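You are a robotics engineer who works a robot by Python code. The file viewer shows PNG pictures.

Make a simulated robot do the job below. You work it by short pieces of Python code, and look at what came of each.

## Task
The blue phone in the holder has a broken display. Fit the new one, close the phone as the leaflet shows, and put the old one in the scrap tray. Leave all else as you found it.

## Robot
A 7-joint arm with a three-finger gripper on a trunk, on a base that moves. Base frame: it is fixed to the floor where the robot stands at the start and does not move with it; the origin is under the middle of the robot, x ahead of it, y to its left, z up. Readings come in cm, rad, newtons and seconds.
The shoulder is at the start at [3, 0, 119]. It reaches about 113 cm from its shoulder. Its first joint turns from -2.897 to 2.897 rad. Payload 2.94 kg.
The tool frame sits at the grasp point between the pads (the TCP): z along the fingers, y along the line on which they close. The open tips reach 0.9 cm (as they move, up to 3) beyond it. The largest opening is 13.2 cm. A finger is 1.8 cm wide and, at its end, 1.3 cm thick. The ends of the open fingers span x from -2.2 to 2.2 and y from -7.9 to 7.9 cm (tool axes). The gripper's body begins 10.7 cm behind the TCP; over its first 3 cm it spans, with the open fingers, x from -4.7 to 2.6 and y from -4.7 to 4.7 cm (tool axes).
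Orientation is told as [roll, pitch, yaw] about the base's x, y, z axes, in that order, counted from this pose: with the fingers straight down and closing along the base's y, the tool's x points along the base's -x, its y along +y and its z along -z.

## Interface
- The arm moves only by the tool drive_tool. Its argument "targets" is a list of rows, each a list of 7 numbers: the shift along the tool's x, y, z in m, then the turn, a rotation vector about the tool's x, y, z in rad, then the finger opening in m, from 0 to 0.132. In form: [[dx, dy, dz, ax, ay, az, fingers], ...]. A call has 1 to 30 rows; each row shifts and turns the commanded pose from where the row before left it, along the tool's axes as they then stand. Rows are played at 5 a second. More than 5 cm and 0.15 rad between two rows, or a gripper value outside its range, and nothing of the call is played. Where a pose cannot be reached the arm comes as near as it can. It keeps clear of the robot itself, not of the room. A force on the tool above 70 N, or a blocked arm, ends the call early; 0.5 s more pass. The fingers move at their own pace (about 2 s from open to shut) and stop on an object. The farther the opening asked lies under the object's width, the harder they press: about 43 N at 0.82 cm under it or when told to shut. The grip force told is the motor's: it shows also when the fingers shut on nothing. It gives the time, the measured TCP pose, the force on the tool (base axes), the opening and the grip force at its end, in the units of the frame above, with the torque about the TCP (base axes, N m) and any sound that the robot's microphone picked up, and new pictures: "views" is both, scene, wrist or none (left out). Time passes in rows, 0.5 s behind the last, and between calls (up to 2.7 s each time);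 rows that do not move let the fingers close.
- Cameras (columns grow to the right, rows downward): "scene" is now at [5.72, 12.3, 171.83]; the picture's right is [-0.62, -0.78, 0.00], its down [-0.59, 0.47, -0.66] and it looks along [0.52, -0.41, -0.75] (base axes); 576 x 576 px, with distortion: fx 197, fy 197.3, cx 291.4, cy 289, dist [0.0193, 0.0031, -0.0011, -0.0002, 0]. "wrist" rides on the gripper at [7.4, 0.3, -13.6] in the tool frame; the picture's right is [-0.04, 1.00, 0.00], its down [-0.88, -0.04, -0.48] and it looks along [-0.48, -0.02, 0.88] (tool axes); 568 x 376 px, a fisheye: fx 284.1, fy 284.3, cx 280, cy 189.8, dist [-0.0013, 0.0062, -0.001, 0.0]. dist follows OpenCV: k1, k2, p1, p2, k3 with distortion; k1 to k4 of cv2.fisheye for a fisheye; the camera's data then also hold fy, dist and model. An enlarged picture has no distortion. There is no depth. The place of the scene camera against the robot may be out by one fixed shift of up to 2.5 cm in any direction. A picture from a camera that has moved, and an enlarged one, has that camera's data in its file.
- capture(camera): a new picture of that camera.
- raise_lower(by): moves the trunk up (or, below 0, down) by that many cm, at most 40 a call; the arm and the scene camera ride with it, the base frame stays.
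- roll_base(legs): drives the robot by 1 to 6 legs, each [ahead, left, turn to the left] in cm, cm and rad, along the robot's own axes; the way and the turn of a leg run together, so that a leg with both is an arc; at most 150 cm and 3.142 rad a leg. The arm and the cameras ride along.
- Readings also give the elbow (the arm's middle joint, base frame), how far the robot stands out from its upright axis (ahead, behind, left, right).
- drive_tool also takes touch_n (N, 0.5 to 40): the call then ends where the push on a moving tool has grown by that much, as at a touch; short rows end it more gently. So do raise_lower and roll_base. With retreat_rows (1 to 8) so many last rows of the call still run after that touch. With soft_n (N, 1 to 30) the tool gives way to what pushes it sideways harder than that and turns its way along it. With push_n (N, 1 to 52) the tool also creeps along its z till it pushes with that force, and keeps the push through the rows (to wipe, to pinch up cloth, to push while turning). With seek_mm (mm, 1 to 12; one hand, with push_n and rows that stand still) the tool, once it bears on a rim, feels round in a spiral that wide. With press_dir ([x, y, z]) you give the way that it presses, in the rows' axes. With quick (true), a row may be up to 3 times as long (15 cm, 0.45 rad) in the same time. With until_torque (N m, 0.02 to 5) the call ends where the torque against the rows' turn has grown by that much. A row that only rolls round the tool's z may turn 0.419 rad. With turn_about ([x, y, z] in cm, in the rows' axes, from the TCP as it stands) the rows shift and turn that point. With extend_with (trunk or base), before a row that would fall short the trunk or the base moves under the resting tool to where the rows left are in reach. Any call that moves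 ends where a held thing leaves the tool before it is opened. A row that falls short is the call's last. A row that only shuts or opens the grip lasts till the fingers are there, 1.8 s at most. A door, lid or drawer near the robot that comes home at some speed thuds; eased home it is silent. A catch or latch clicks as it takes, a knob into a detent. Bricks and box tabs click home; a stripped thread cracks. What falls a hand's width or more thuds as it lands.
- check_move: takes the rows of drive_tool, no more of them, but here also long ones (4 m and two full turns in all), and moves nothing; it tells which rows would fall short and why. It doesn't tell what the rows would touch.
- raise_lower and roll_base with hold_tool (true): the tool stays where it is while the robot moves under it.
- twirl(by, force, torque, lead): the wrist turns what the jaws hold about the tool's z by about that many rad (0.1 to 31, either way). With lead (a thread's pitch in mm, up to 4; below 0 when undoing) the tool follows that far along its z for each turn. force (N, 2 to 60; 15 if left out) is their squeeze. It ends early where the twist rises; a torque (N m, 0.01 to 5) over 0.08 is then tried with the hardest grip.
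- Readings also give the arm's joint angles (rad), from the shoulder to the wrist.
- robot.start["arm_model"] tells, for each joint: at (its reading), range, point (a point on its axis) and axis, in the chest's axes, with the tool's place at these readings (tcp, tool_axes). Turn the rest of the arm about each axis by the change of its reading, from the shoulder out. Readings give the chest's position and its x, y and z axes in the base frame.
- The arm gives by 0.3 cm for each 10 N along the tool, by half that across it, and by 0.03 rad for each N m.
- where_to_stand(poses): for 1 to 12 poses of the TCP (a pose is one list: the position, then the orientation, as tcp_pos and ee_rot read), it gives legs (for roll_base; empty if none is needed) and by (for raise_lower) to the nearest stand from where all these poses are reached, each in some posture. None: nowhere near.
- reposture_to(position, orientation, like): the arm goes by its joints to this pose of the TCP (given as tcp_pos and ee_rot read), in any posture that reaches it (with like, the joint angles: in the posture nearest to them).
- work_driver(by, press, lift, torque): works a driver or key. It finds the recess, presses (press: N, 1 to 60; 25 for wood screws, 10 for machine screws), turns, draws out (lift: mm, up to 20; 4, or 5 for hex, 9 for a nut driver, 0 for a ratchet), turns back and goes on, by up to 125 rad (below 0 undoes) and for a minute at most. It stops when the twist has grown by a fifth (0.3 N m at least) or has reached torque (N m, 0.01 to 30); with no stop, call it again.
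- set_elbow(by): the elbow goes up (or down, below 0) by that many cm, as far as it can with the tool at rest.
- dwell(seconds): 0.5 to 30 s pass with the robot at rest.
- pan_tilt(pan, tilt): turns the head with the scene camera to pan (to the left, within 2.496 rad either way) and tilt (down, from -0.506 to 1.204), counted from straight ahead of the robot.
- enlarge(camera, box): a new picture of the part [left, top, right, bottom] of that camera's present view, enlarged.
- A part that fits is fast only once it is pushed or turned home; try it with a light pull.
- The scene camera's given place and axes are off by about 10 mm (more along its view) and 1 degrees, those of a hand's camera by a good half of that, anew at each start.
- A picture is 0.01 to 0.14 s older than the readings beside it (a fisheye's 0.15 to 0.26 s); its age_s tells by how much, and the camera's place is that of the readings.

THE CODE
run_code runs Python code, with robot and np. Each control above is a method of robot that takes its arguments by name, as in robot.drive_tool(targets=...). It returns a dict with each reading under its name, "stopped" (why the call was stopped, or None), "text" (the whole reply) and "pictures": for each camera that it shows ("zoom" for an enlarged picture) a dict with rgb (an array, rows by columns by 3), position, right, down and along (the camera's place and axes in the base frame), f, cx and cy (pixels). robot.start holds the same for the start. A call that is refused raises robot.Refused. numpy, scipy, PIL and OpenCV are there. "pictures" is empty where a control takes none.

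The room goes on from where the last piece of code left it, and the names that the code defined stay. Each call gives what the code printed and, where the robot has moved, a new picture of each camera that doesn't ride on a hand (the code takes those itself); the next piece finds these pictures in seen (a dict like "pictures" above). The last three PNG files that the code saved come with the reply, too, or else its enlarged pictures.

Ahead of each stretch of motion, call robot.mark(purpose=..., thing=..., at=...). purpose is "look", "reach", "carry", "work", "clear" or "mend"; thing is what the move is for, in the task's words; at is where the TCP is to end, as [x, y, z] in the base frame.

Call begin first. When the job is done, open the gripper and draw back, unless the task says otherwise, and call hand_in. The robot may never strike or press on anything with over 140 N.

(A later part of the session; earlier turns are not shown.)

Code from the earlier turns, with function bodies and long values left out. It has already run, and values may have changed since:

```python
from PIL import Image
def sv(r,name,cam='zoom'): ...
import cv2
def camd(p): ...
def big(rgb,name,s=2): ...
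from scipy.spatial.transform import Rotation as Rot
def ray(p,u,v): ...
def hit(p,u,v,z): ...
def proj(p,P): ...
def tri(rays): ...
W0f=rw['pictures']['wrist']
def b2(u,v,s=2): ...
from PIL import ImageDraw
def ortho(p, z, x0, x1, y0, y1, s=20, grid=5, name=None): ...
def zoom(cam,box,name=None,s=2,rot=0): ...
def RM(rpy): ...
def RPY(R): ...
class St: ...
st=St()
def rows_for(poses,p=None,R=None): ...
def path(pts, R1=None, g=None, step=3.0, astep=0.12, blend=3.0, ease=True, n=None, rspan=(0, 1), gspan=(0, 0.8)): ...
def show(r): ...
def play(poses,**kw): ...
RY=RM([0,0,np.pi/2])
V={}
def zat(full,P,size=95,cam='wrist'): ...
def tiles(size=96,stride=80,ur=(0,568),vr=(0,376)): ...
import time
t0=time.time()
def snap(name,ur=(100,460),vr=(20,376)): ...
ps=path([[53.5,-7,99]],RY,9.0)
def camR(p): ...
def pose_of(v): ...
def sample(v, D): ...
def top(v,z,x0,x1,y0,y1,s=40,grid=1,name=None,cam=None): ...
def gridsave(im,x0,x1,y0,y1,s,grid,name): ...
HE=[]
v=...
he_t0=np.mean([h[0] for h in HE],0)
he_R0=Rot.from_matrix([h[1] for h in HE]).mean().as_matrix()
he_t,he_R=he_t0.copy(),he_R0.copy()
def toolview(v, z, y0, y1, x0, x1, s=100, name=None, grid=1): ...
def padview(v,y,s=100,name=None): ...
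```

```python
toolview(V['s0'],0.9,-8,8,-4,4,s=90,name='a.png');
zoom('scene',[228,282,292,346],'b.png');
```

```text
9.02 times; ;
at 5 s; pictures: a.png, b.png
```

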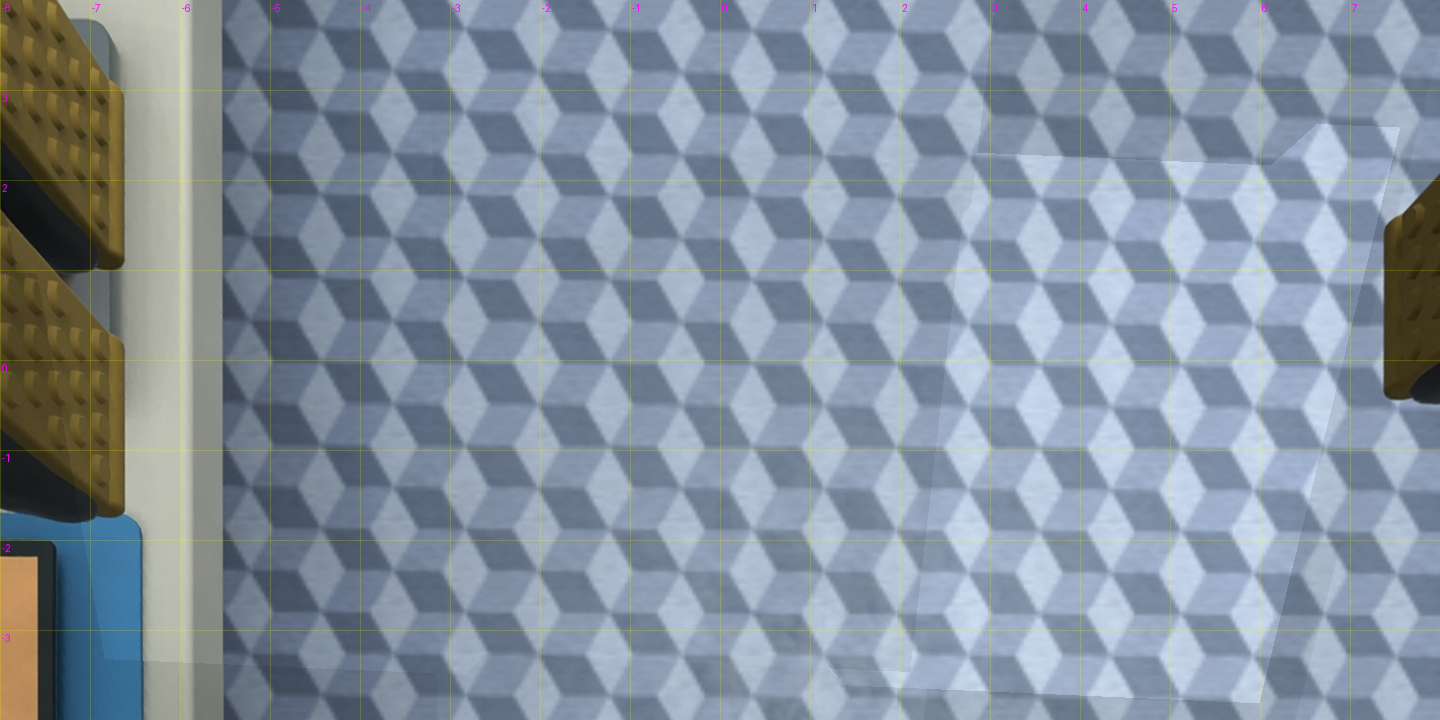

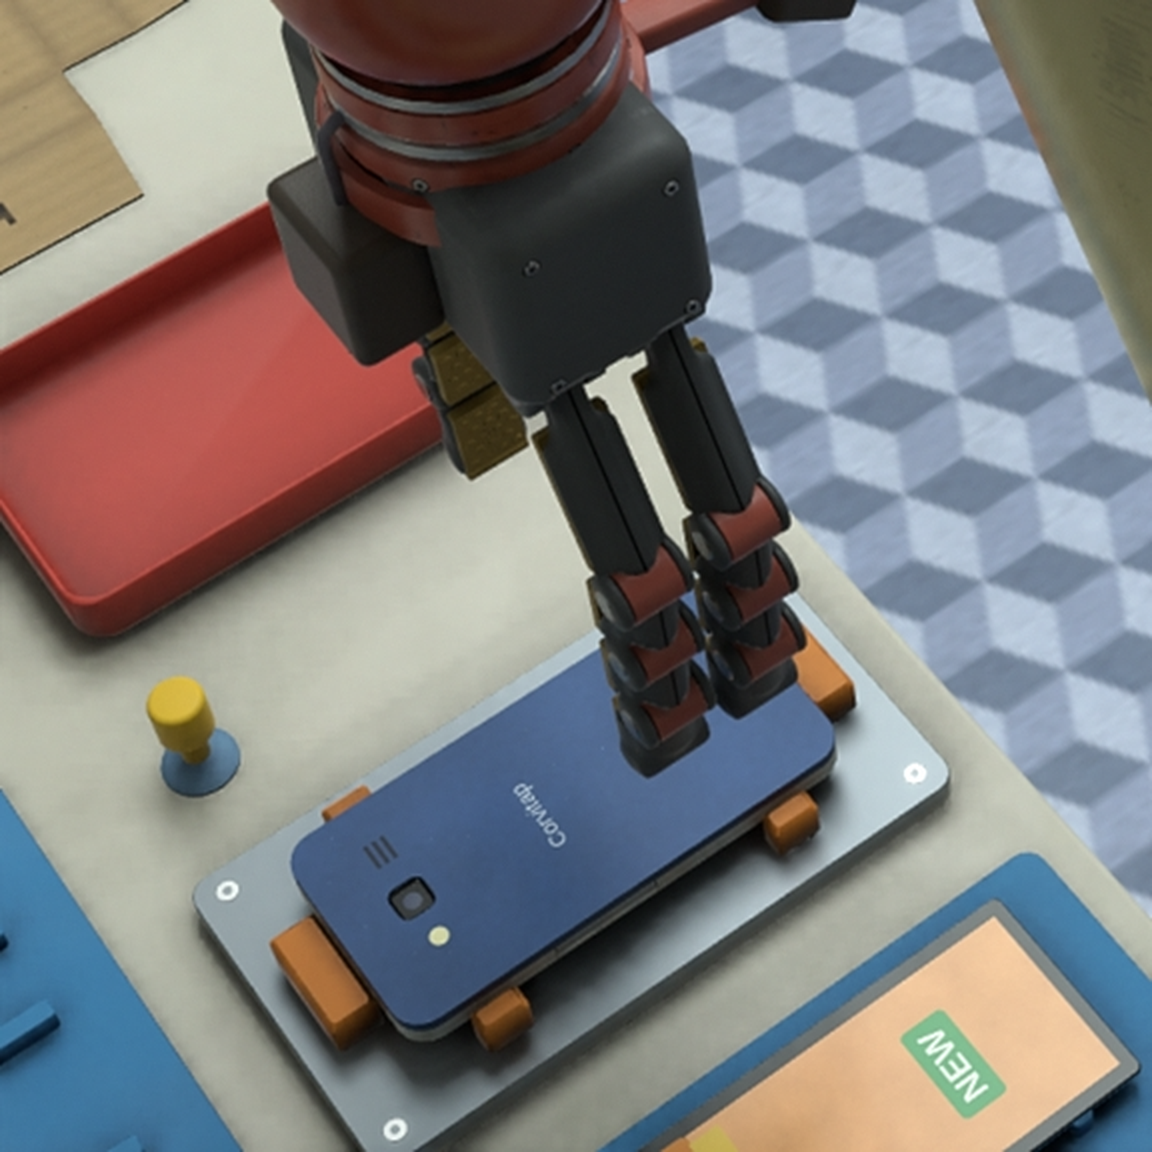

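```python
from scipy.optimize import least_squares
OBS={}   # (view, point) -> unit dir in camera axes
def addobs(vn,name,px,py,z=88.1,x0=36,y1=6,s=40):
    c,Rc=pose_of(V[vn]); d=(np.array([x0+px/s,y1-py/s,z])-c)@Rc; OBS[(vn,name)]=d/np.linalg.norm(d)
for n,q in dict(sTL=(559.3,133.5),sTR=(890.7,135.5),sBL=(559.7,759.5),sBR=(889.7,759.5),flash=(671.7,224.7),cBL=(165,722.3),cBR=(372,722.3),cTL=(165,344),k1=(691.5,565),k2=(769.5,612.5),k3=(731.5,169.5),k4=(800,165.5),txt=(728,386)).items(): addobs('s2',n,*q)
for n,q in dict(sTR=(876.3,145.7),sBL=(538.3,781.3),sBR=(872.7,782.3),flash=(679.5,223.2),cBL=(142,741.5),cBR=(351,742),cTL=(142.3,358),k1=(698,566),k2=(776.3,614.5),k3=(739.5,167.3),k4=(808.5,163.7),txt=(735.5,386)).items(): addobs('s1',n,*q)
for n,q in dict(sTL=(530,152.7),cBL=(129.5,755),cBR=(339.7,755),cTL=(131.5,368)).items(): addobs('s0',n,*q)
def tdir(a,b,z):
    d=(np.array([-b,-a,z])-he_t0)@he_R0; return d/np.linalg.norm(d)
FING=[(0,6.6,tdir(-6.62,(3.0-1.73)/2,0.9)),(0,-6.6,tdir(7.37,(1.58-0.42)/2,0.9)),(1,4.52,tdir(-4.27,0.345,2.0)),(1,-4.52,tdir(4.99,0.30,2.0))]
def BA(views,verbose=True):
    names=sorted({n for (v,n) in OBS if v in views and sum((w,n) in OBS for w in views)>=2})
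    P0=[tri([(pose_of(V[v])[0],pose_of(V[v])[1]@OBS[(v,n)]) for v in views if (v,n) in OBS])[0] for n in names]
    def unpack(x):
        t=he_t0+x[:3]; R=Rot.from_rotvec(x[3:6]).as_matrix()@he_R0
        cams={};tools={}
        for i,v in enumerate(views):
            c0,Rc0=np.array(V[v]['full']['position']),camR(V[v]['full'])
            Rt=Rc0@he_R0.T; pt=c0-Rt@he_t0
            e=x[8+6*i:14+6*i]; Rt=Rot.from_rotvec(e[3:]).as_matrix()@Rt; pt=pt+e[:3]
            cams[v]=(pt+Rt@t,Rt@R); tools[v]=(pt,Rt)
        return t,R,cams,tools,dict(zip(names,x[8+6*len(views):].reshape(-1,3)))
    def res(x):
        t,R,cams,tools,P=unpack(x); r=[x[:3]/0.6,x[3:6]/0.01,[(x[6]-0.8)/0.25]]
        for i in range(len(views)): r+= [x[8+6*i:11+6*i]/0.06,x[11+6*i:14+6*i]/0.0015]
        for (v,n),d in OBS.items():
            if v in cams and n in P:
                q=(P[n]-cams[v][0])@cams[v][1]; r.append((q/np.linalg.norm(q)-d)/0.0005)
        for j,y,d in FING:
            q=(np.array([0,y,x[6+j]])-t)@R; r.append((q/np.linalg.norm(q)-d)/0.0015)
        for grp in (['sTL','sTR','sBL','sBR'],['flash','k1','k2','k3','k4','txt'],['cBL','cBR','cTL']):
            z=np.array([P[n][2] for n in grp if n in P]); r.append((z-z.mean())/0.01)
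        a=P['sTR']-P['sTL'];b=P['sBR']-P['sBL'];c=P['sTL']-P['sBL']
        r+=[(a-b)/0.005,[a@c/np.linalg.norm(c)/0.005]]
        return np.concatenate(r)
    x0=np.r_[np.zeros(6),0.9,2.3,np.zeros(6*len(views)),np.ravel(P0)]
    s=least_squares(res,x0); t,R,cams,tools,P=unpack(s.x)
    if verbose:
        sd=np.sqrt(np.diag(np.linalg.inv(s.jac.T@s.jac)))
        print('cost',s.cost,len(s.fun),'he',s.x[:8].round(4),'sd',sd[:8].round(4))
        for i,v in enumerate(views): print(v,'tool',tools[v][0].round(3),RPY(tools[v][1]).round(4),'cmd',V[v]['p'].round(2),'read',V[v]['r']['tcp_pos'])
        for n in names: print(n,P[n].round(3))
    return t,R,cams,tools,P
out=BA(['s0','s1','s2'])
```

```text
cost 5.321781250232358 141 he [ 7.370e-02  4.615e-01  5.979e-01  7.500e-03  4.900e-03 -4.000e-04
  6.996e-01  2.273e+00] sd [0.0397 0.0418 0.2332 0.0018 0.0022 0.0023 0.2308 0.2356]
s0 tool [ 39.678 -30.189 108.126] [ 0.0006  0.0011 -0.0004] cmd [ 39.64 -30.14 108.09] read [39.64, -30.14, 108.09]
s1 tool [ 47.741 -16.773 103.244] [-2.900e-03 -8.000e-04  9.021e-01] cmd [ 47.63 -16.81 102.85] read [47.75, -16.73, 103.31]
s2 tool [53.454 -6.891 99.34 ] [ 3.0000e-03 -2.0000e-04  1.5694e+00] cmd [53.5 -7.  99. ] read [53.49, -6.91, 99.31]
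cBL [ 39.159 -12.148  86.208]
cBR [ 44.587 -12.149  86.206]
cTL [39.18  -2.231 86.207]
flash [ 5.2492e+01 -5.7000e-02  8.7906e+01]
k1 [52.977 -8.411 87.906]
k2 [54.902 -9.582 87.906]
k3 [53.96   1.304 87.906]
k4 [55.647  1.405 87.906]
sBL [ 49.499 -13.114  86.033]
sBR [ 58.271 -13.116  86.033]
sTL [49.502  3.429 86.034]
sTR [58.275  3.427 86.033]
txt [53.878 -4.012 87.906]
at 5 s; pictures: none, as the robot has not moved
```

```python
def apply(out):
    global he_t,he_R,PT
    he_t,he_R,cams,tools,PT=out
    for v in cams: V[v]['cam']=cams[v]; V[v]['tool']=tools[v]
apply(out)
def side(v,axis,val,a0,a1,z0,z1,s=100,name=None,grid=0.5):
    c,Rc=pose_of(v)
    a=a0+np.arange(int((a1-a0)*s))/s; z=z1-np.arange(int((z1-z0)*s))/s
    A,Z=np.meshgrid(a,z); C=np.full_like(A,val)
    P=np.stack([C,A,Z] if axis=='x' else [A,C,Z],-1)
    im=sample(v,(P-c)@Rc)
    if name: gridsave(im,a0,a1,z0,z1,s,grid,name)
    return im
def gam(im,g=0.6): return (255*(im/255.)**g).astype(np.uint8)
top(V['s2'],87.906,49,59,-13,3,s=80,name='a.png')
gridsave(gam(side(V['s1'],'y',-11.72,50,58,85.5,88.5,s=170)),50,58,85.5,88.5,170,0.5,'b.png')
gridsave(gam(side(V['s0'],'x',50.5,-5,3,85.5,88.5,s=170)),-5,3,85.5,88.5,170,0.5,'c.png')
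```

```text
at 5 s; pictures: a.png, b.png, c.png
```

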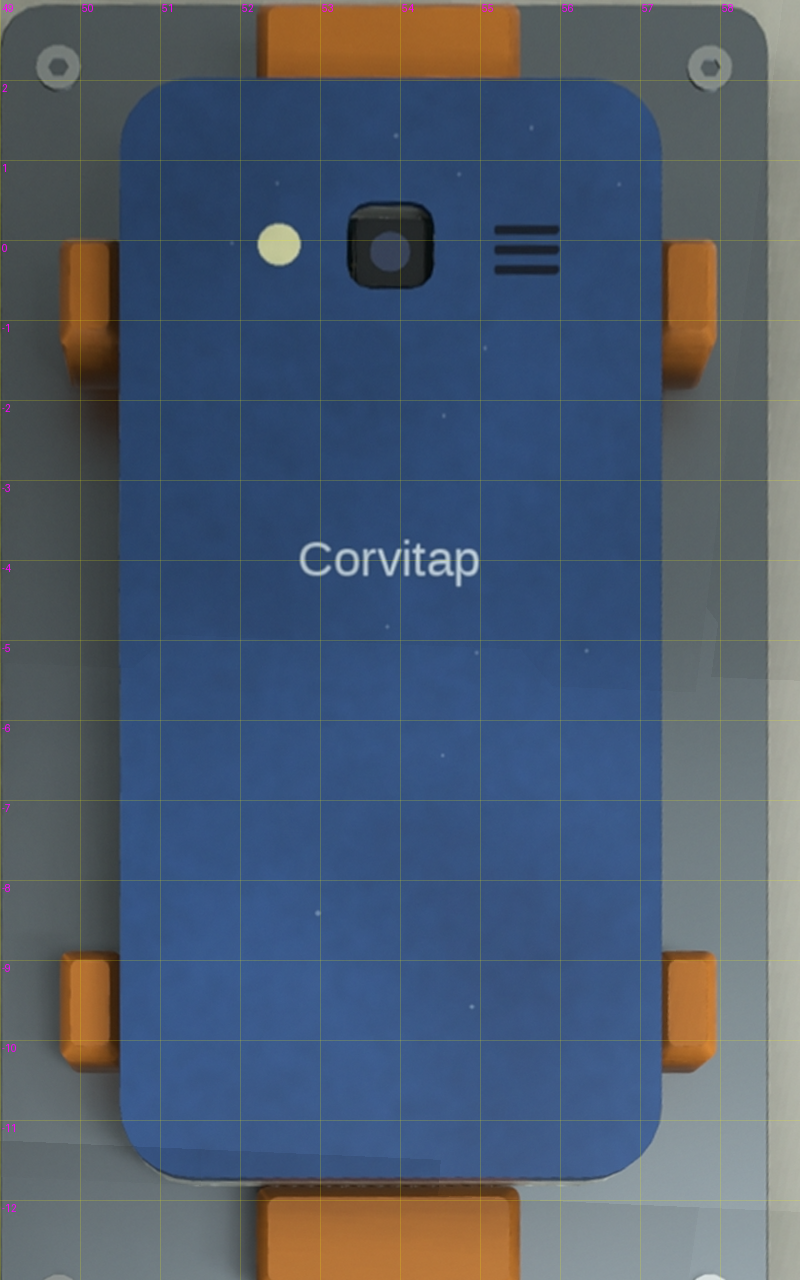

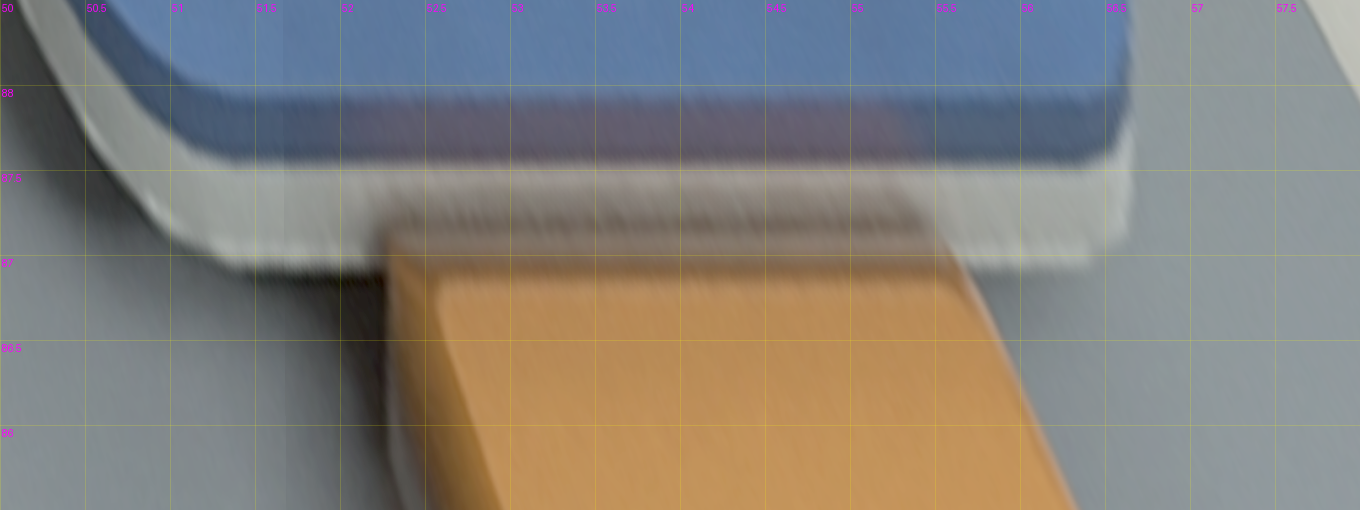

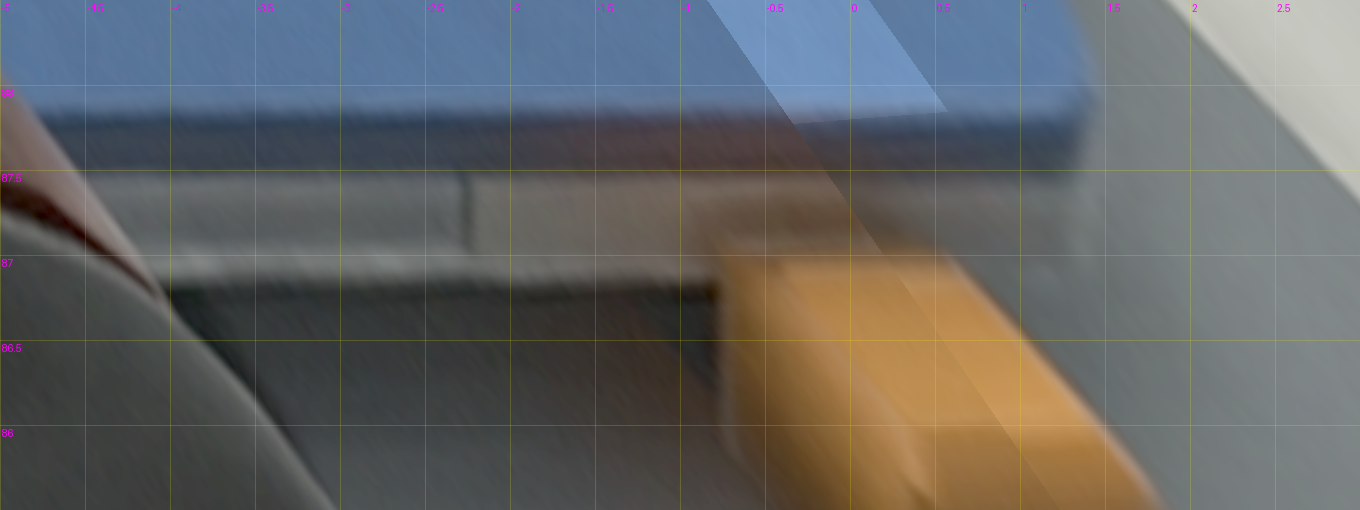

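```python
from scipy import ndimage as ndi
SCR=['sTL','sTR','sBL','sBR']
def readpose(v):
    c0,Rc0=np.array(v['full']['position']),camR(v['full']); Rt=Rc0@he_R0.T; return c0-Rt@he_t0,Rt
def finddisc(v,P,cam,r0=0.295,win=0.45,s=100):
    h=r0+0.15+win
    im=top(v,P[2],P[0]-h,P[0]+h,P[1]-h,P[1]+h,s=s,cam=cam).astype(np.float32).mean(2)
    n=int((r0+0.1)*s); yy,xx=np.mgrid[-n:n+1,-n:n+1]/s; rr=np.hypot(xx,yy)+1e-9
    w=np.exp(-(rr-r0)**2/(2*0.018**2))
    g=ndi.gaussian_filter(im,1.2); gy,gx=np.gradient(g); m=np.hypot(gx,gy)+1.0
    sc=-(cv2.matchTemplate((gx/m).astype(np.float32),(w*xx/rr).astype(np.float32),cv2.TM_CCORR)+cv2.matchTemplate((gy/m).astype(np.float32),(w*yy/rr).astype(np.float32),cv2.TM_CCORR))/w.sum()
    j,i=np.unravel_index(np.argmax(sc[1:-1,1:-1]),(sc.shape[0]-2,sc.shape[1]-2)); j+=1;i+=1
    di=0.5*(sc[j,i-1]-sc[j,i+1])/(sc[j,i-1]-2*sc[j,i]+sc[j,i+1]); dj=0.5*(sc[j-1,i]-sc[j+1,i])/(sc[j-1,i]-2*sc[j,i]+sc[j+1,i])
    return np.array([P[0]-h+(i+di+n)/s,P[1]+h-(j+dj+n)/s,P[2]]),float(sc[j,i])
def locate(vn,verbose=True):
    v=V[vn]; pt0,Rt0=readpose(v); cam=(pt0+Rt0@he_t,Rt0@he_R)
    D={};scs=[]
    for n in SCR:
        q,sc=finddisc(v,PT[n],cam); scs.append(round(sc,2))
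        if sc>0.35: d=(q-cam[0])@cam[1]; D[n]=d/np.linalg.norm(d); OBS[(vn,n)]=D[n]
    def mk(e):
        Rt=Rot.from_rotvec(e[3:]).as_matrix()@Rt0; pt=pt0+e[:3]; return pt,Rt
    def res(e):
        pt,Rt=mk(e); c,Rc=pt+Rt@he_t,Rt@he_R; r=[e[:3]/0.1,e[3:]/0.002]
        for n,d in D.items(): q=(PT[n]-c)@Rc; r.append((q/np.linalg.norm(q)-d)/0.0003)
        return np.concatenate(r)
    s=least_squares(res,np.zeros(6)); pt,Rt=mk(s.x); v['tool']=(pt,Rt); v['cam']=(pt+Rt@he_t,Rt@he_R)
    if verbose: print(vn,'scores',scs,'cost %.1f'%s.cost,'tool',pt.round(3),RPY(Rt).round(4),'| read',pt0.round(2),RPY(Rt0).round(4),'| cmd',v['p'].round(2),RPY(v['R']).round(4))
    return pt,Rt
for k in ('s0','s1','s2'): locate(k)
PC=np.array([53.886,-4.843])
robot.mark(purpose='reach',thing='back cover of the blue phone',at=[53.89,-4.84,90.3])
off=V['s2']['p']-V['s2']['tool'][0]
play(path([np.r_[PC,92.0]+off],RY,7.6,step=2.0))
snap('s3'); locate('s3')
toolview(V['s3'],2.55,-6,6,-4,4,s=110,name='a.png'); big(V['s3']['full']['rgb'],'b.png')
```

```text
s0 scores [0.8, 0.19, 0.23, 0.24] cost 0.1 tool [ 39.694 -30.175 108.117] [ 0.0006  0.0013 -0.0008] | read [ 39.71 -30.16 108.14] [ 0.001  0.001 -0.001] | cmd [ 39.64 -30.14 108.09] [0. 0. 0.]
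s1 scores [0.2, 0.82, 0.68, 0.67] cost 0.6 tool [ 47.751 -16.781 103.232] [-2.600e-03 -6.000e-04  9.024e-01] | read [ 47.69 -16.8  103.3 ] [-2.500e-03 -6.000e-04  9.022e-01] | cmd [ 47.63 -16.81 102.85] [0.     0.     0.9051]
s2 scores [0.79, 0.79, 0.72, 0.81] cost 0.6 tool [53.449 -6.893 99.333] [2.2000e-03 2.0000e-04 1.5691e+00] | read [53.47 -6.89 99.27] [ 2.5000e-03 -4.0000e-04  1.5698e+00] | cmd [53.5 -7.  99. ] [0.     0.     1.5708]
t 6.5 tcp [53.87, -4.99, 92.05] rot [0.005, 0.001, 1.569] F [-0.7, 0.0, 0.5] T [-0.05, 0.0, 0.01] w 7.62 gf 0.1 | stopped: None
    joints allow a turn about the tool's z of: [4.538, -1.222]
s3 scores [0.8, 0.76, 0.7, 0.78] cost 0.8 tool [53.897 -4.974 92.007] [ 5.900e-03 -6.000e-04  1.569e+00] | read [53.89 -4.86 92.02] [ 6.5000e-03 -6.0000e-04  1.5691e+00] | cmd [53.94 -4.95 91.67] [0.     0.     1.5708]
at 6 s; pictures: scene, a.png, b.png
```

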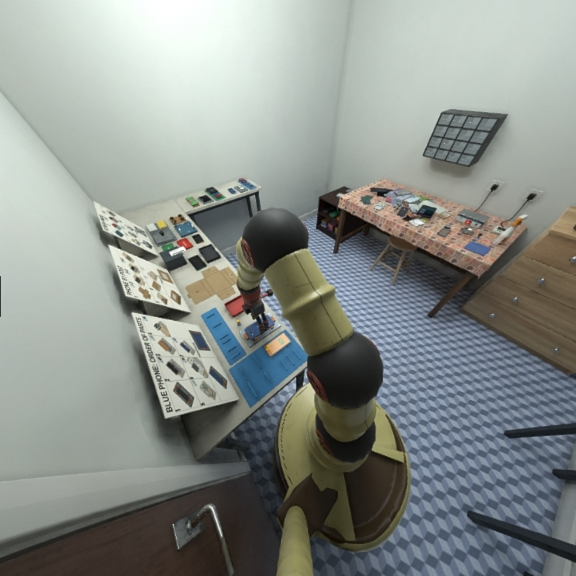

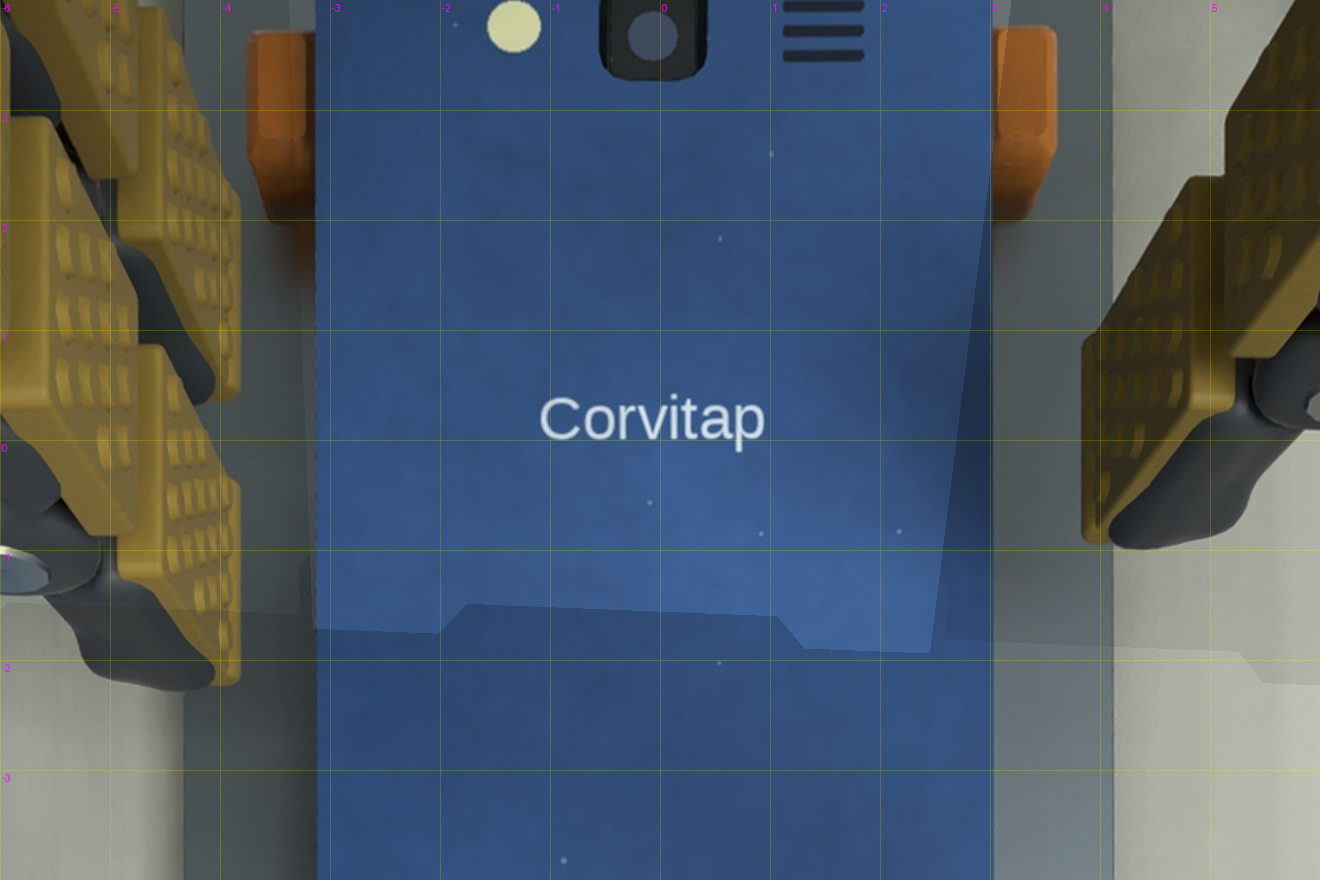

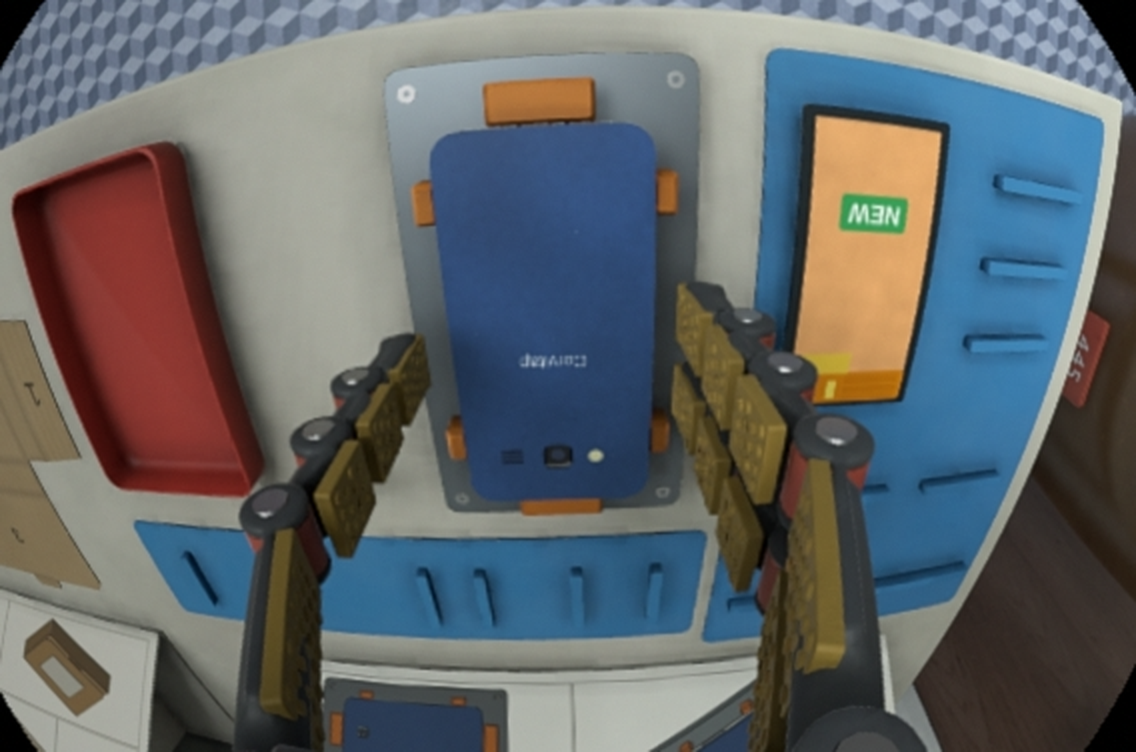

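```python
ims=[]
for vn,z,w in (('s0',0.70,13.21),('s2',2.273,9.06),('s3',2.53,7.62)):
    a=toolview(V[vn],z,-w/2-0.6,-w/2+0.3,-2.6,2.6,s=220); b=toolview(V[vn],z,w/2-0.3,w/2+0.6,-2.6,2.6,s=220)
    ims+=[a[:,:197],b[:,:197]]
gridsave(gam(np.hstack(ims),0.7),0,5.4,-2.6,2.6,220,0,'a.png')
out=BA(['s0','s1','s2','s3'])
```

```text
cost 6.121073846713567 159 he [ 8.1800e-02  4.4810e-01  5.9730e-01  7.1000e-03  4.5000e-03 -1.2000e-03
  6.9890e-01  2.2723e+00] sd [0.0348 0.0371 0.233  0.0016 0.0018 0.0021 0.2308 0.2356]
s0 tool [ 39.669 -30.187 108.128] [ 0.0007  0.0012 -0.0003] cmd [ 39.64 -30.14 108.09] read [39.64, -30.14, 108.09]
s1 tool [ 47.742 -16.756 103.246] [-2.600e-03 -8.000e-04  9.022e-01] cmd [ 47.63 -16.81 102.85] read [47.75, -16.73, 103.31]
s2 tool [53.459 -6.855 99.343] [ 2.8000e-03 -5.0000e-04  1.5693e+00] cmd [53.5 -7.  99. ] read [53.49, -6.91, 99.31]
s3 tool [53.896 -4.919 92.012] [ 6.2000e-03 -4.0000e-04  1.5692e+00] cmd [53.94 -4.95 91.67] read [53.87, -4.99, 92.05]
cBL [ 39.147 -12.113  86.174]
cBR [ 44.582 -12.11   86.173]
cTL [39.158 -2.178 86.174]
flash [5.2490e+01 9.0000e-03 8.7874e+01]
k1 [52.983 -8.36  87.874]
k2 [54.911 -9.532 87.874]
k3 [53.96   1.374 87.874]
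k4 [55.651  1.477 87.874]
sBL [ 49.497 -13.065  86.006]
sBR [ 58.285 -13.059  86.005]
sTL [49.485  3.511 86.006]
sTR [58.273  3.517 86.005]
txt [53.881 -3.952 87.874]
at 6 s; pictures: a.png
```

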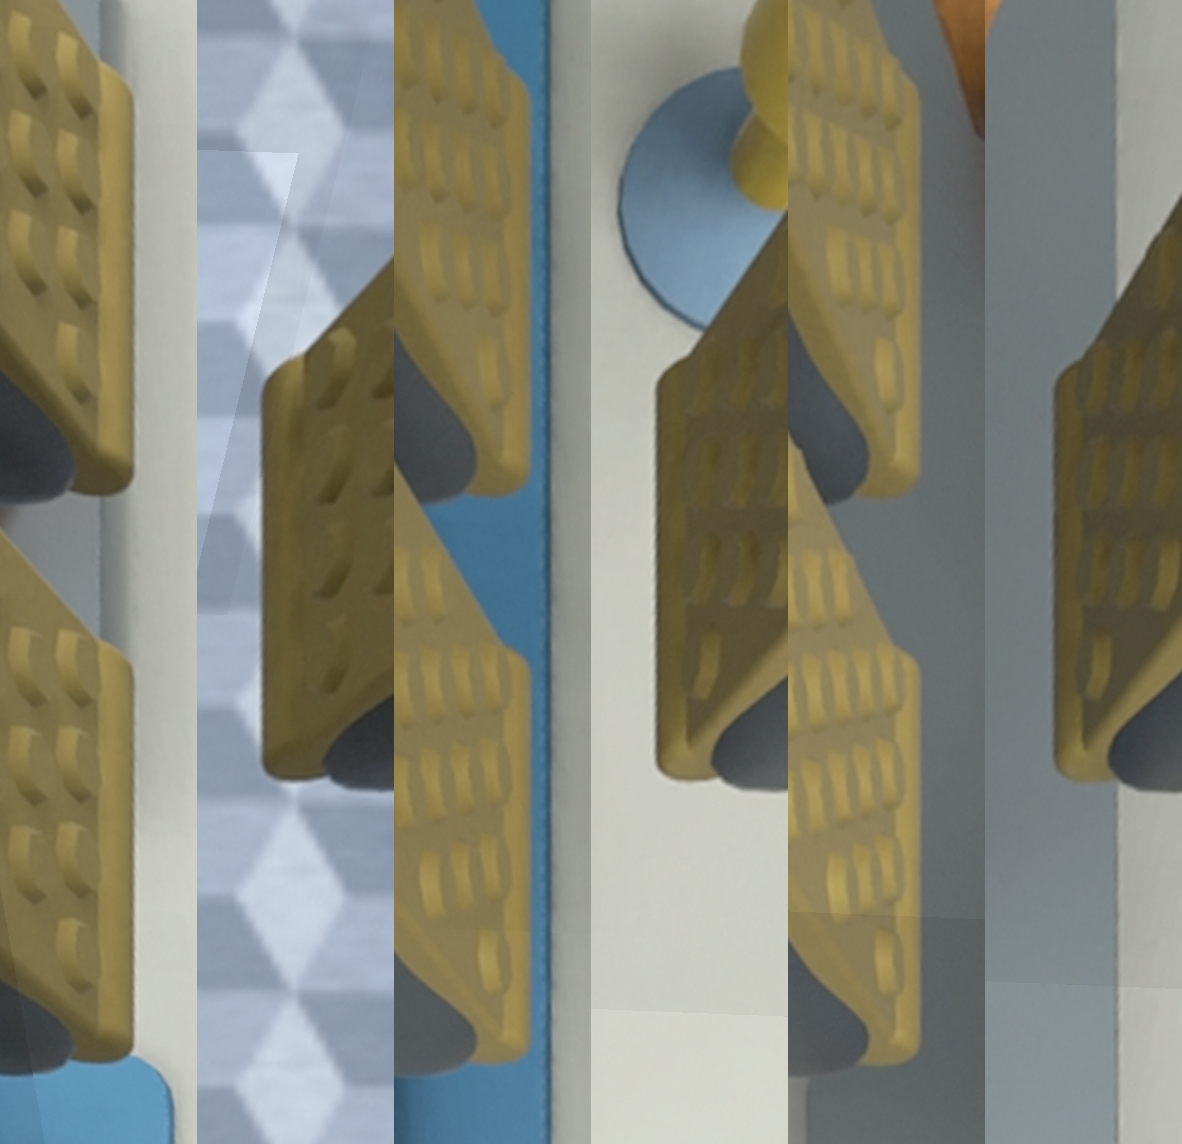

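```python
apply(out)
PC=np.array([53.885,-4.774]); ZP=86.006
for n,(a,b) in dict(sTL=(-1,1),sTR=(1,1),sBL=(-1,-1),sBR=(1,-1)).items(): PT[n]=np.r_[PC+[a*4.394,b*8.288],ZP]
for k in ('s0','s1','s2','s3'): locate(k)
def cmd_for(vn,p,R=None):
    # command that should put the real tool at p,R, from the offset seen in view vn
    v=V[vn]; pt,Rt=v['tool']; R=RY if R is None else R
    return np.array(p,float)+v['p']-pt, R@Rt.T@v['R']
def hold(n,g=None): return [(st.p.copy(),st.R.copy(),st.g if g is None else g)]*n
q,Q=cmd_for('s3',np.r_[PC,90.30])
ps=path([q],Q,7.6,n=3)
ps+= [(q,Q,7.6),(q,Q,6.3),(q,Q,6.3),(q,Q,6.3)]
play(ps)
snap('s4'); locate('s4')
top(V['s4'],87.874,48,60,-9,1,s=110,name='a.png'); zoom('scene',[236,304,284,352],'b.png');
```

```text
s0 scores [0.8, 0.2, 0.23, 0.26] cost 0.1 tool [ 39.682 -30.165 108.121] [ 0.0008  0.0014 -0.0006] | read [ 39.71 -30.16 108.14] [ 0.001  0.001 -0.001] | cmd [ 39.64 -30.14 108.09] [0. 0. 0.]
s1 scores [0.2, 0.82, 0.68, 0.67] cost 0.4 tool [ 47.737 -16.753 103.249] [-2.60e-03 -6.00e-04  9.02e-01] | read [ 47.69 -16.8  103.3 ] [-2.500e-03 -6.000e-04  9.022e-01] | cmd [ 47.63 -16.81 102.85] [0.     0.     0.9051]
s2 scores [0.8, 0.79, 0.71, 0.81] cost 1.0 tool [53.449 -6.848 99.349] [0.0021 0.     1.5686] | read [53.47 -6.89 99.27] [ 2.5000e-03 -4.0000e-04  1.5698e+00] | cmd [53.5 -7.  99. ] [0.     0.     1.5708]
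s3 scores [0.8, 0.76, 0.7, 0.78] cost 0.4 tool [53.893 -4.921 92.012] [ 5.7000e-03 -6.0000e-04  1.5684e+00] | read [53.89 -4.86 92.02] [ 6.5000e-03 -6.0000e-04  1.5691e+00] | cmd [53.94 -4.95 91.67] [0.     0.     1.5708]
t 8.8 tcp [54.03, -4.84, 90.21] rot [-0.004, -0.002, 1.569] F [-3.0, 1.1, 0.0] T [0.16, 0.14, 0.01] w 6.79 gf 20.7 | stopped: None
    mean force: [-1.2, 0.23, -0.1] / joints allow a turn about the tool's z of: [4.538, -1.222]
s4 scores [0.78, 0.75, 0.66, 0.77] cost 1.7 tool [53.868 -4.762 90.226] [-1.5000e-03 -1.4000e-03  1.5692e+00] | read [53.82 -4.74 90.14] [-7.000e-04  3.000e-04  1.571e+00] | cmd [53.93 -4.8  89.96] [-5.7000e-03  6.0000e-04  1.5731e+00]
12.03 times;;
at 9 s; pictures: scene, a.png, b.png
```

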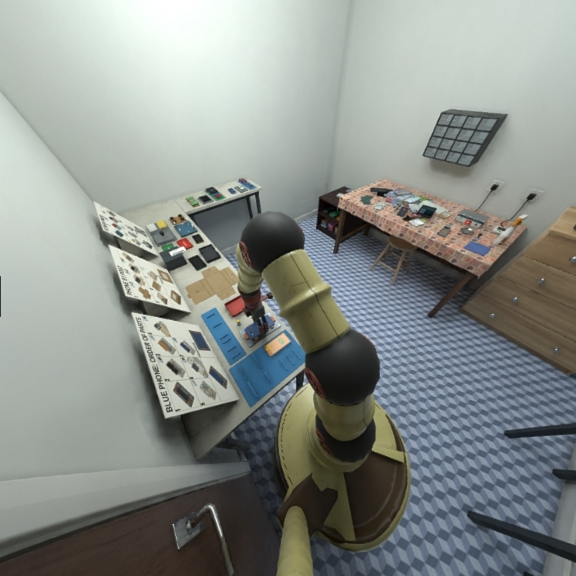

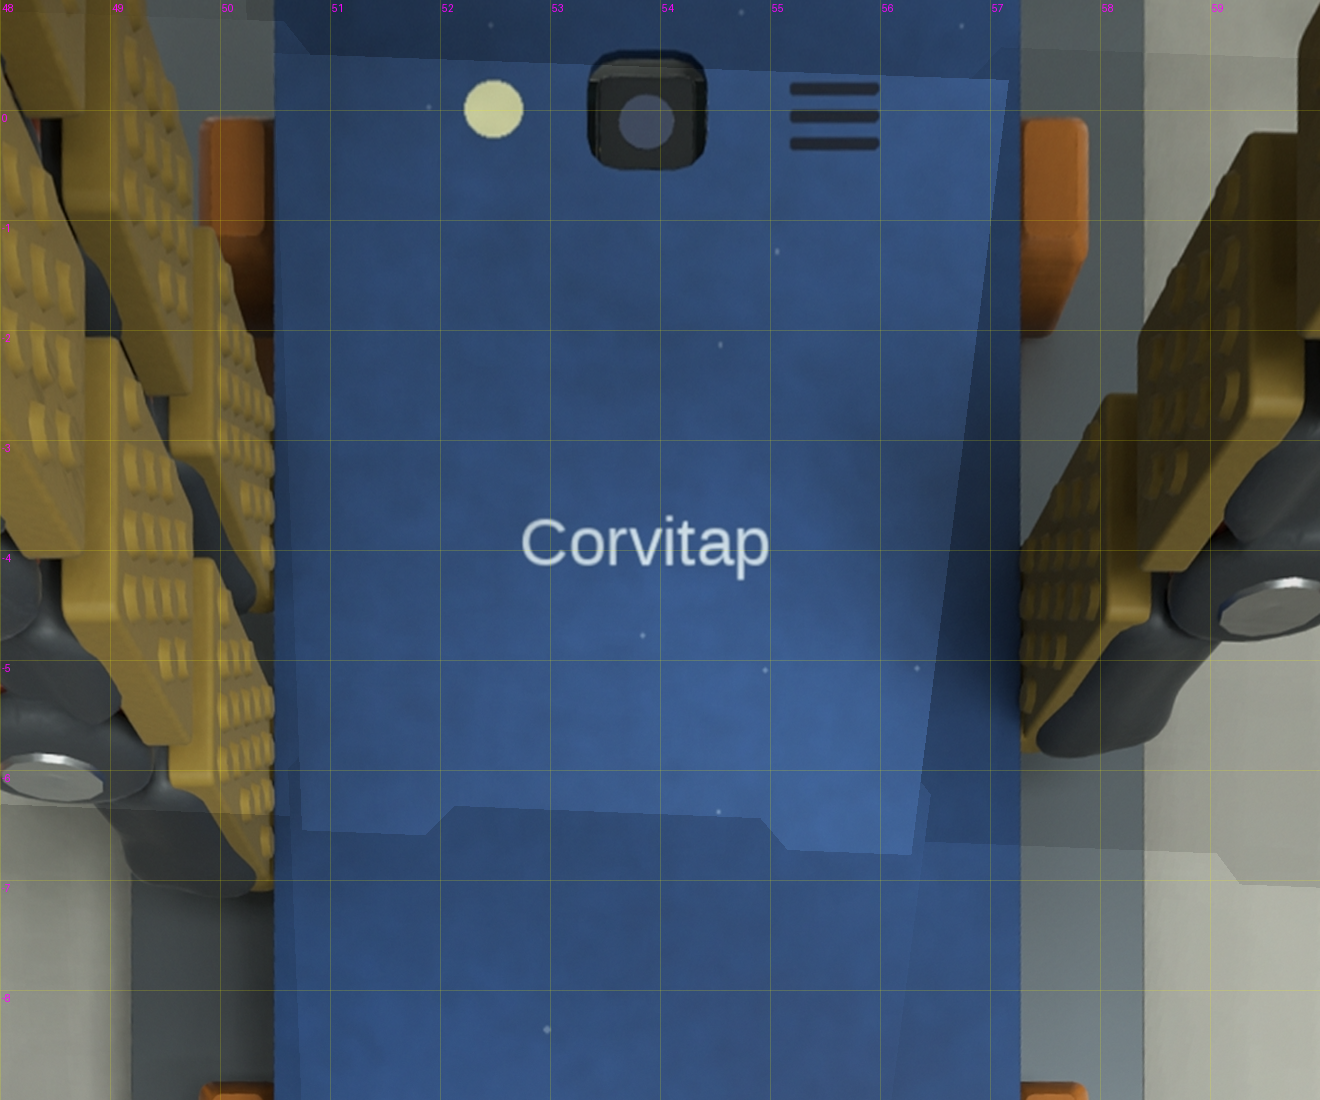

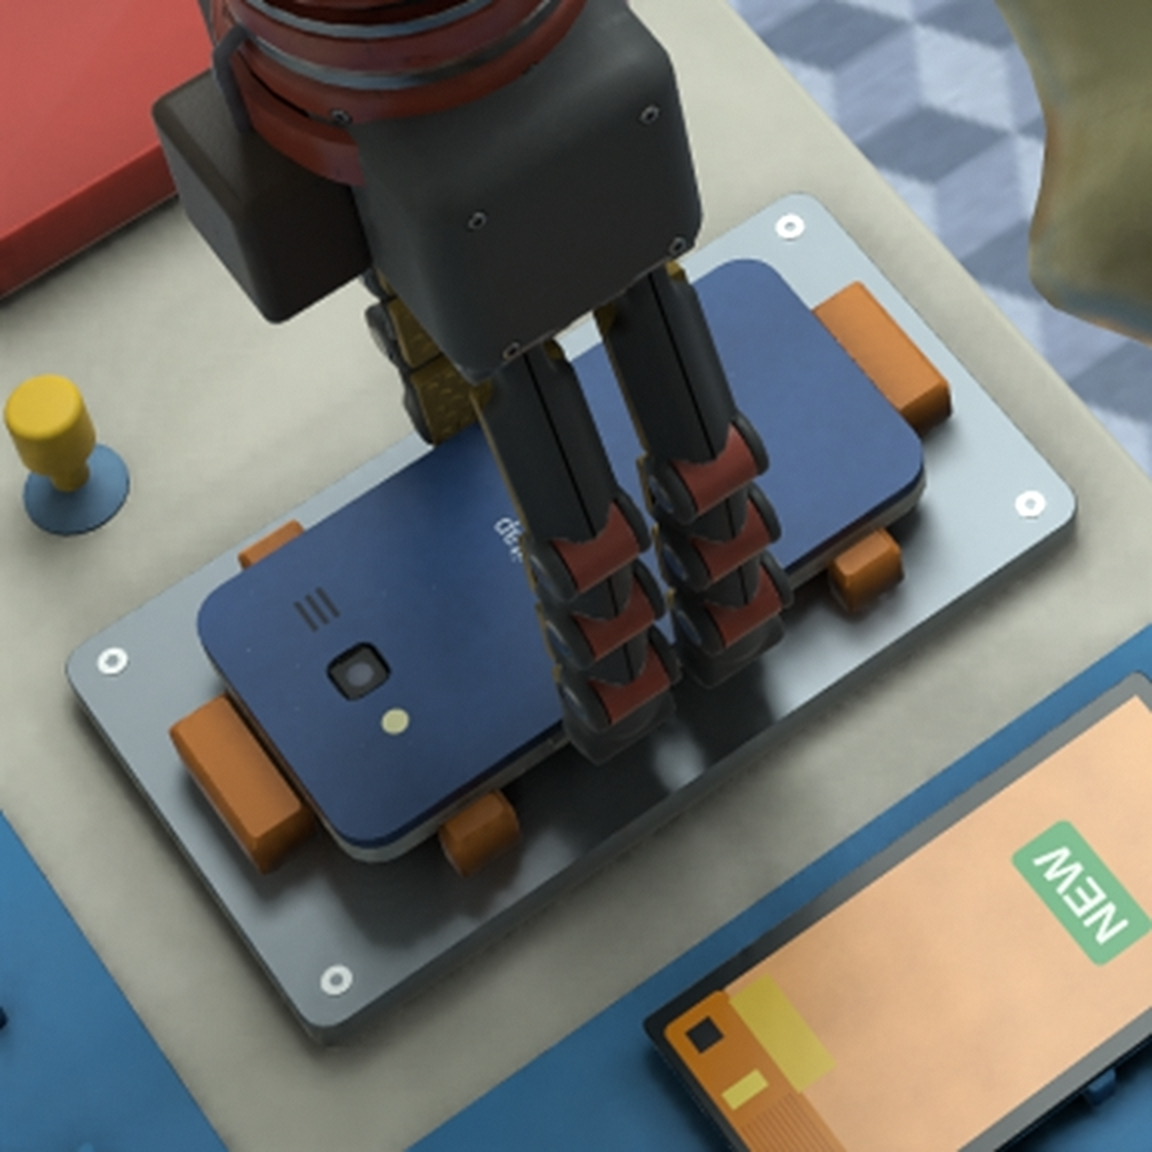

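```python
robot.mark(purpose='work',thing='back cover: pull it off the phone',at=[53.89,-4.77,92.3])
play(path([st.p+[0,0,2.0]],n=8,ease=False),touch_n=25)
snap('s5'); locate('s5')
big(V['s5']['full']['rgb'],'a.png'); zoom('scene',[236,304,284,352],'b.png');
```

```text
t 10.8 tcp [53.76, -4.68, 92.17] rot [-0.006, 0.004, 1.57] F [-0.5, 0.4, 0.2] T [0.0, 0.01, -0.02] w 6.79 gf 12.0 | stopped: None
    joints allow a turn about the tool's z of: [4.538, -1.222] / heard: pop
s5 scores [0.8, 0.33, 0.7, 0.8] cost 1.5 tool [53.811 -4.687 92.058] [-0.0059  0.0038  1.5689] | read [53.66 -4.72 92.12] [-0.0057  0.0044  1.5698] | cmd [53.93 -4.8  91.96] [-5.7000e-03  6.0000e-04  1.5731e+00]
12.03 times;;
at 11 s; pictures: scene, a.png, b.png
```

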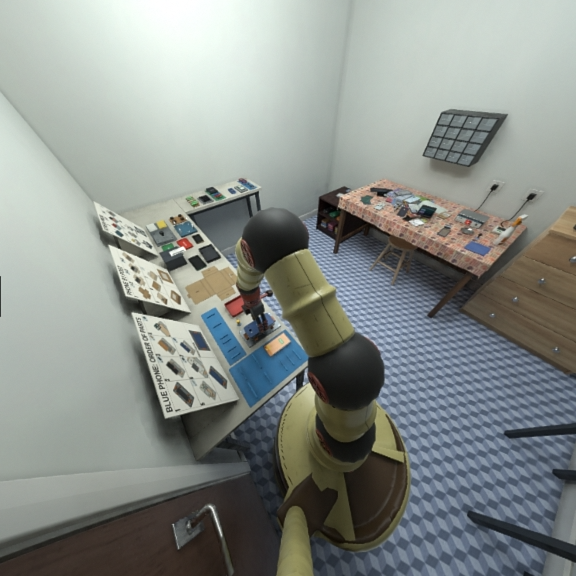

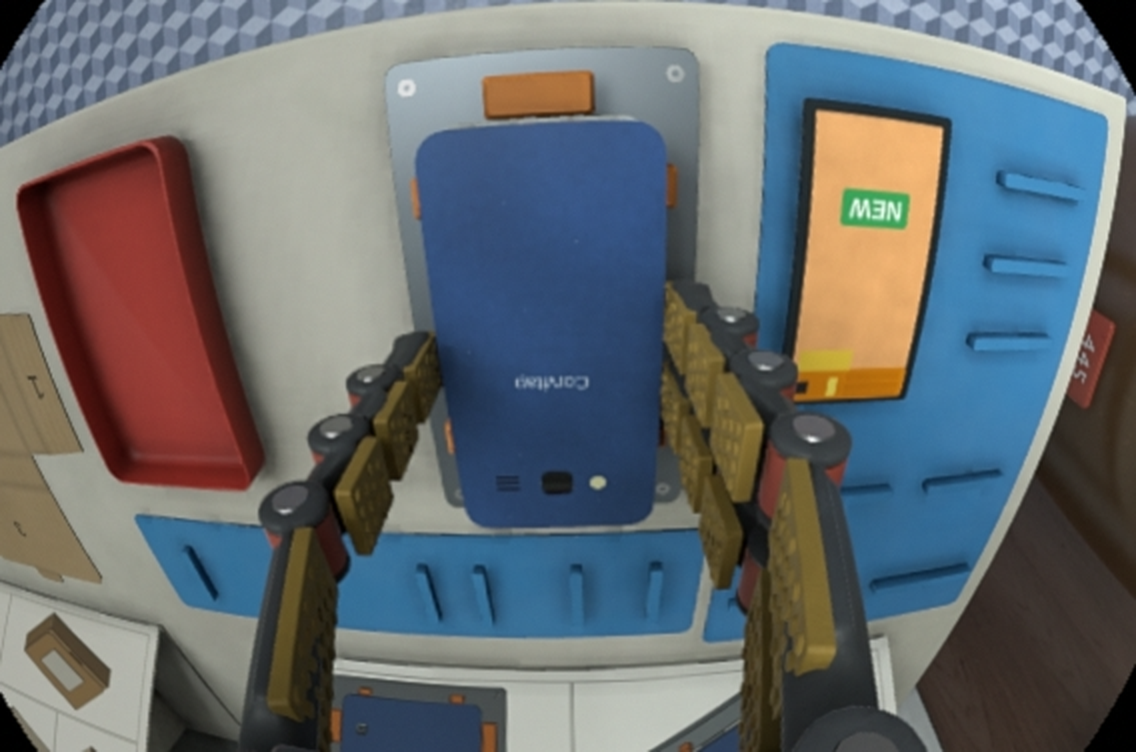

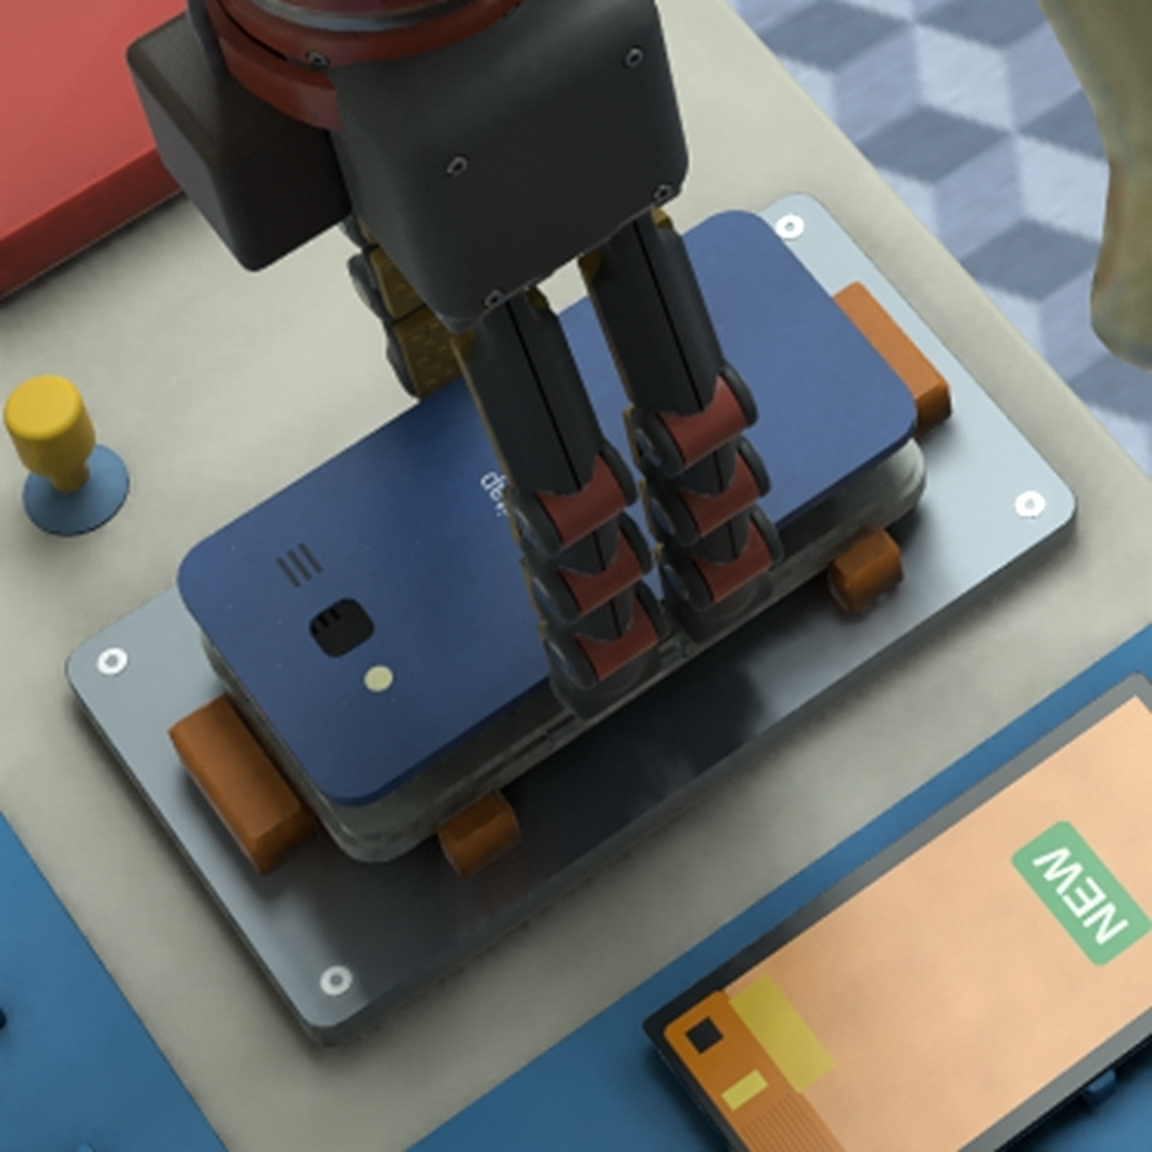

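```python
V['s5']['T']+=tiles(ur=(400,568),vr=(60,340))
top(V['s0'],86.0,25,50,-16,20,s=30,name='a.png')
top(V['s5'],86.0,25,50,-16,20,s=30,name='b.png')
top(V['s2'],86.0,44,82,-16,20,s=30,name='c.png');
```

```text
at 11 s; pictures: a.png, b.png, c.png
```

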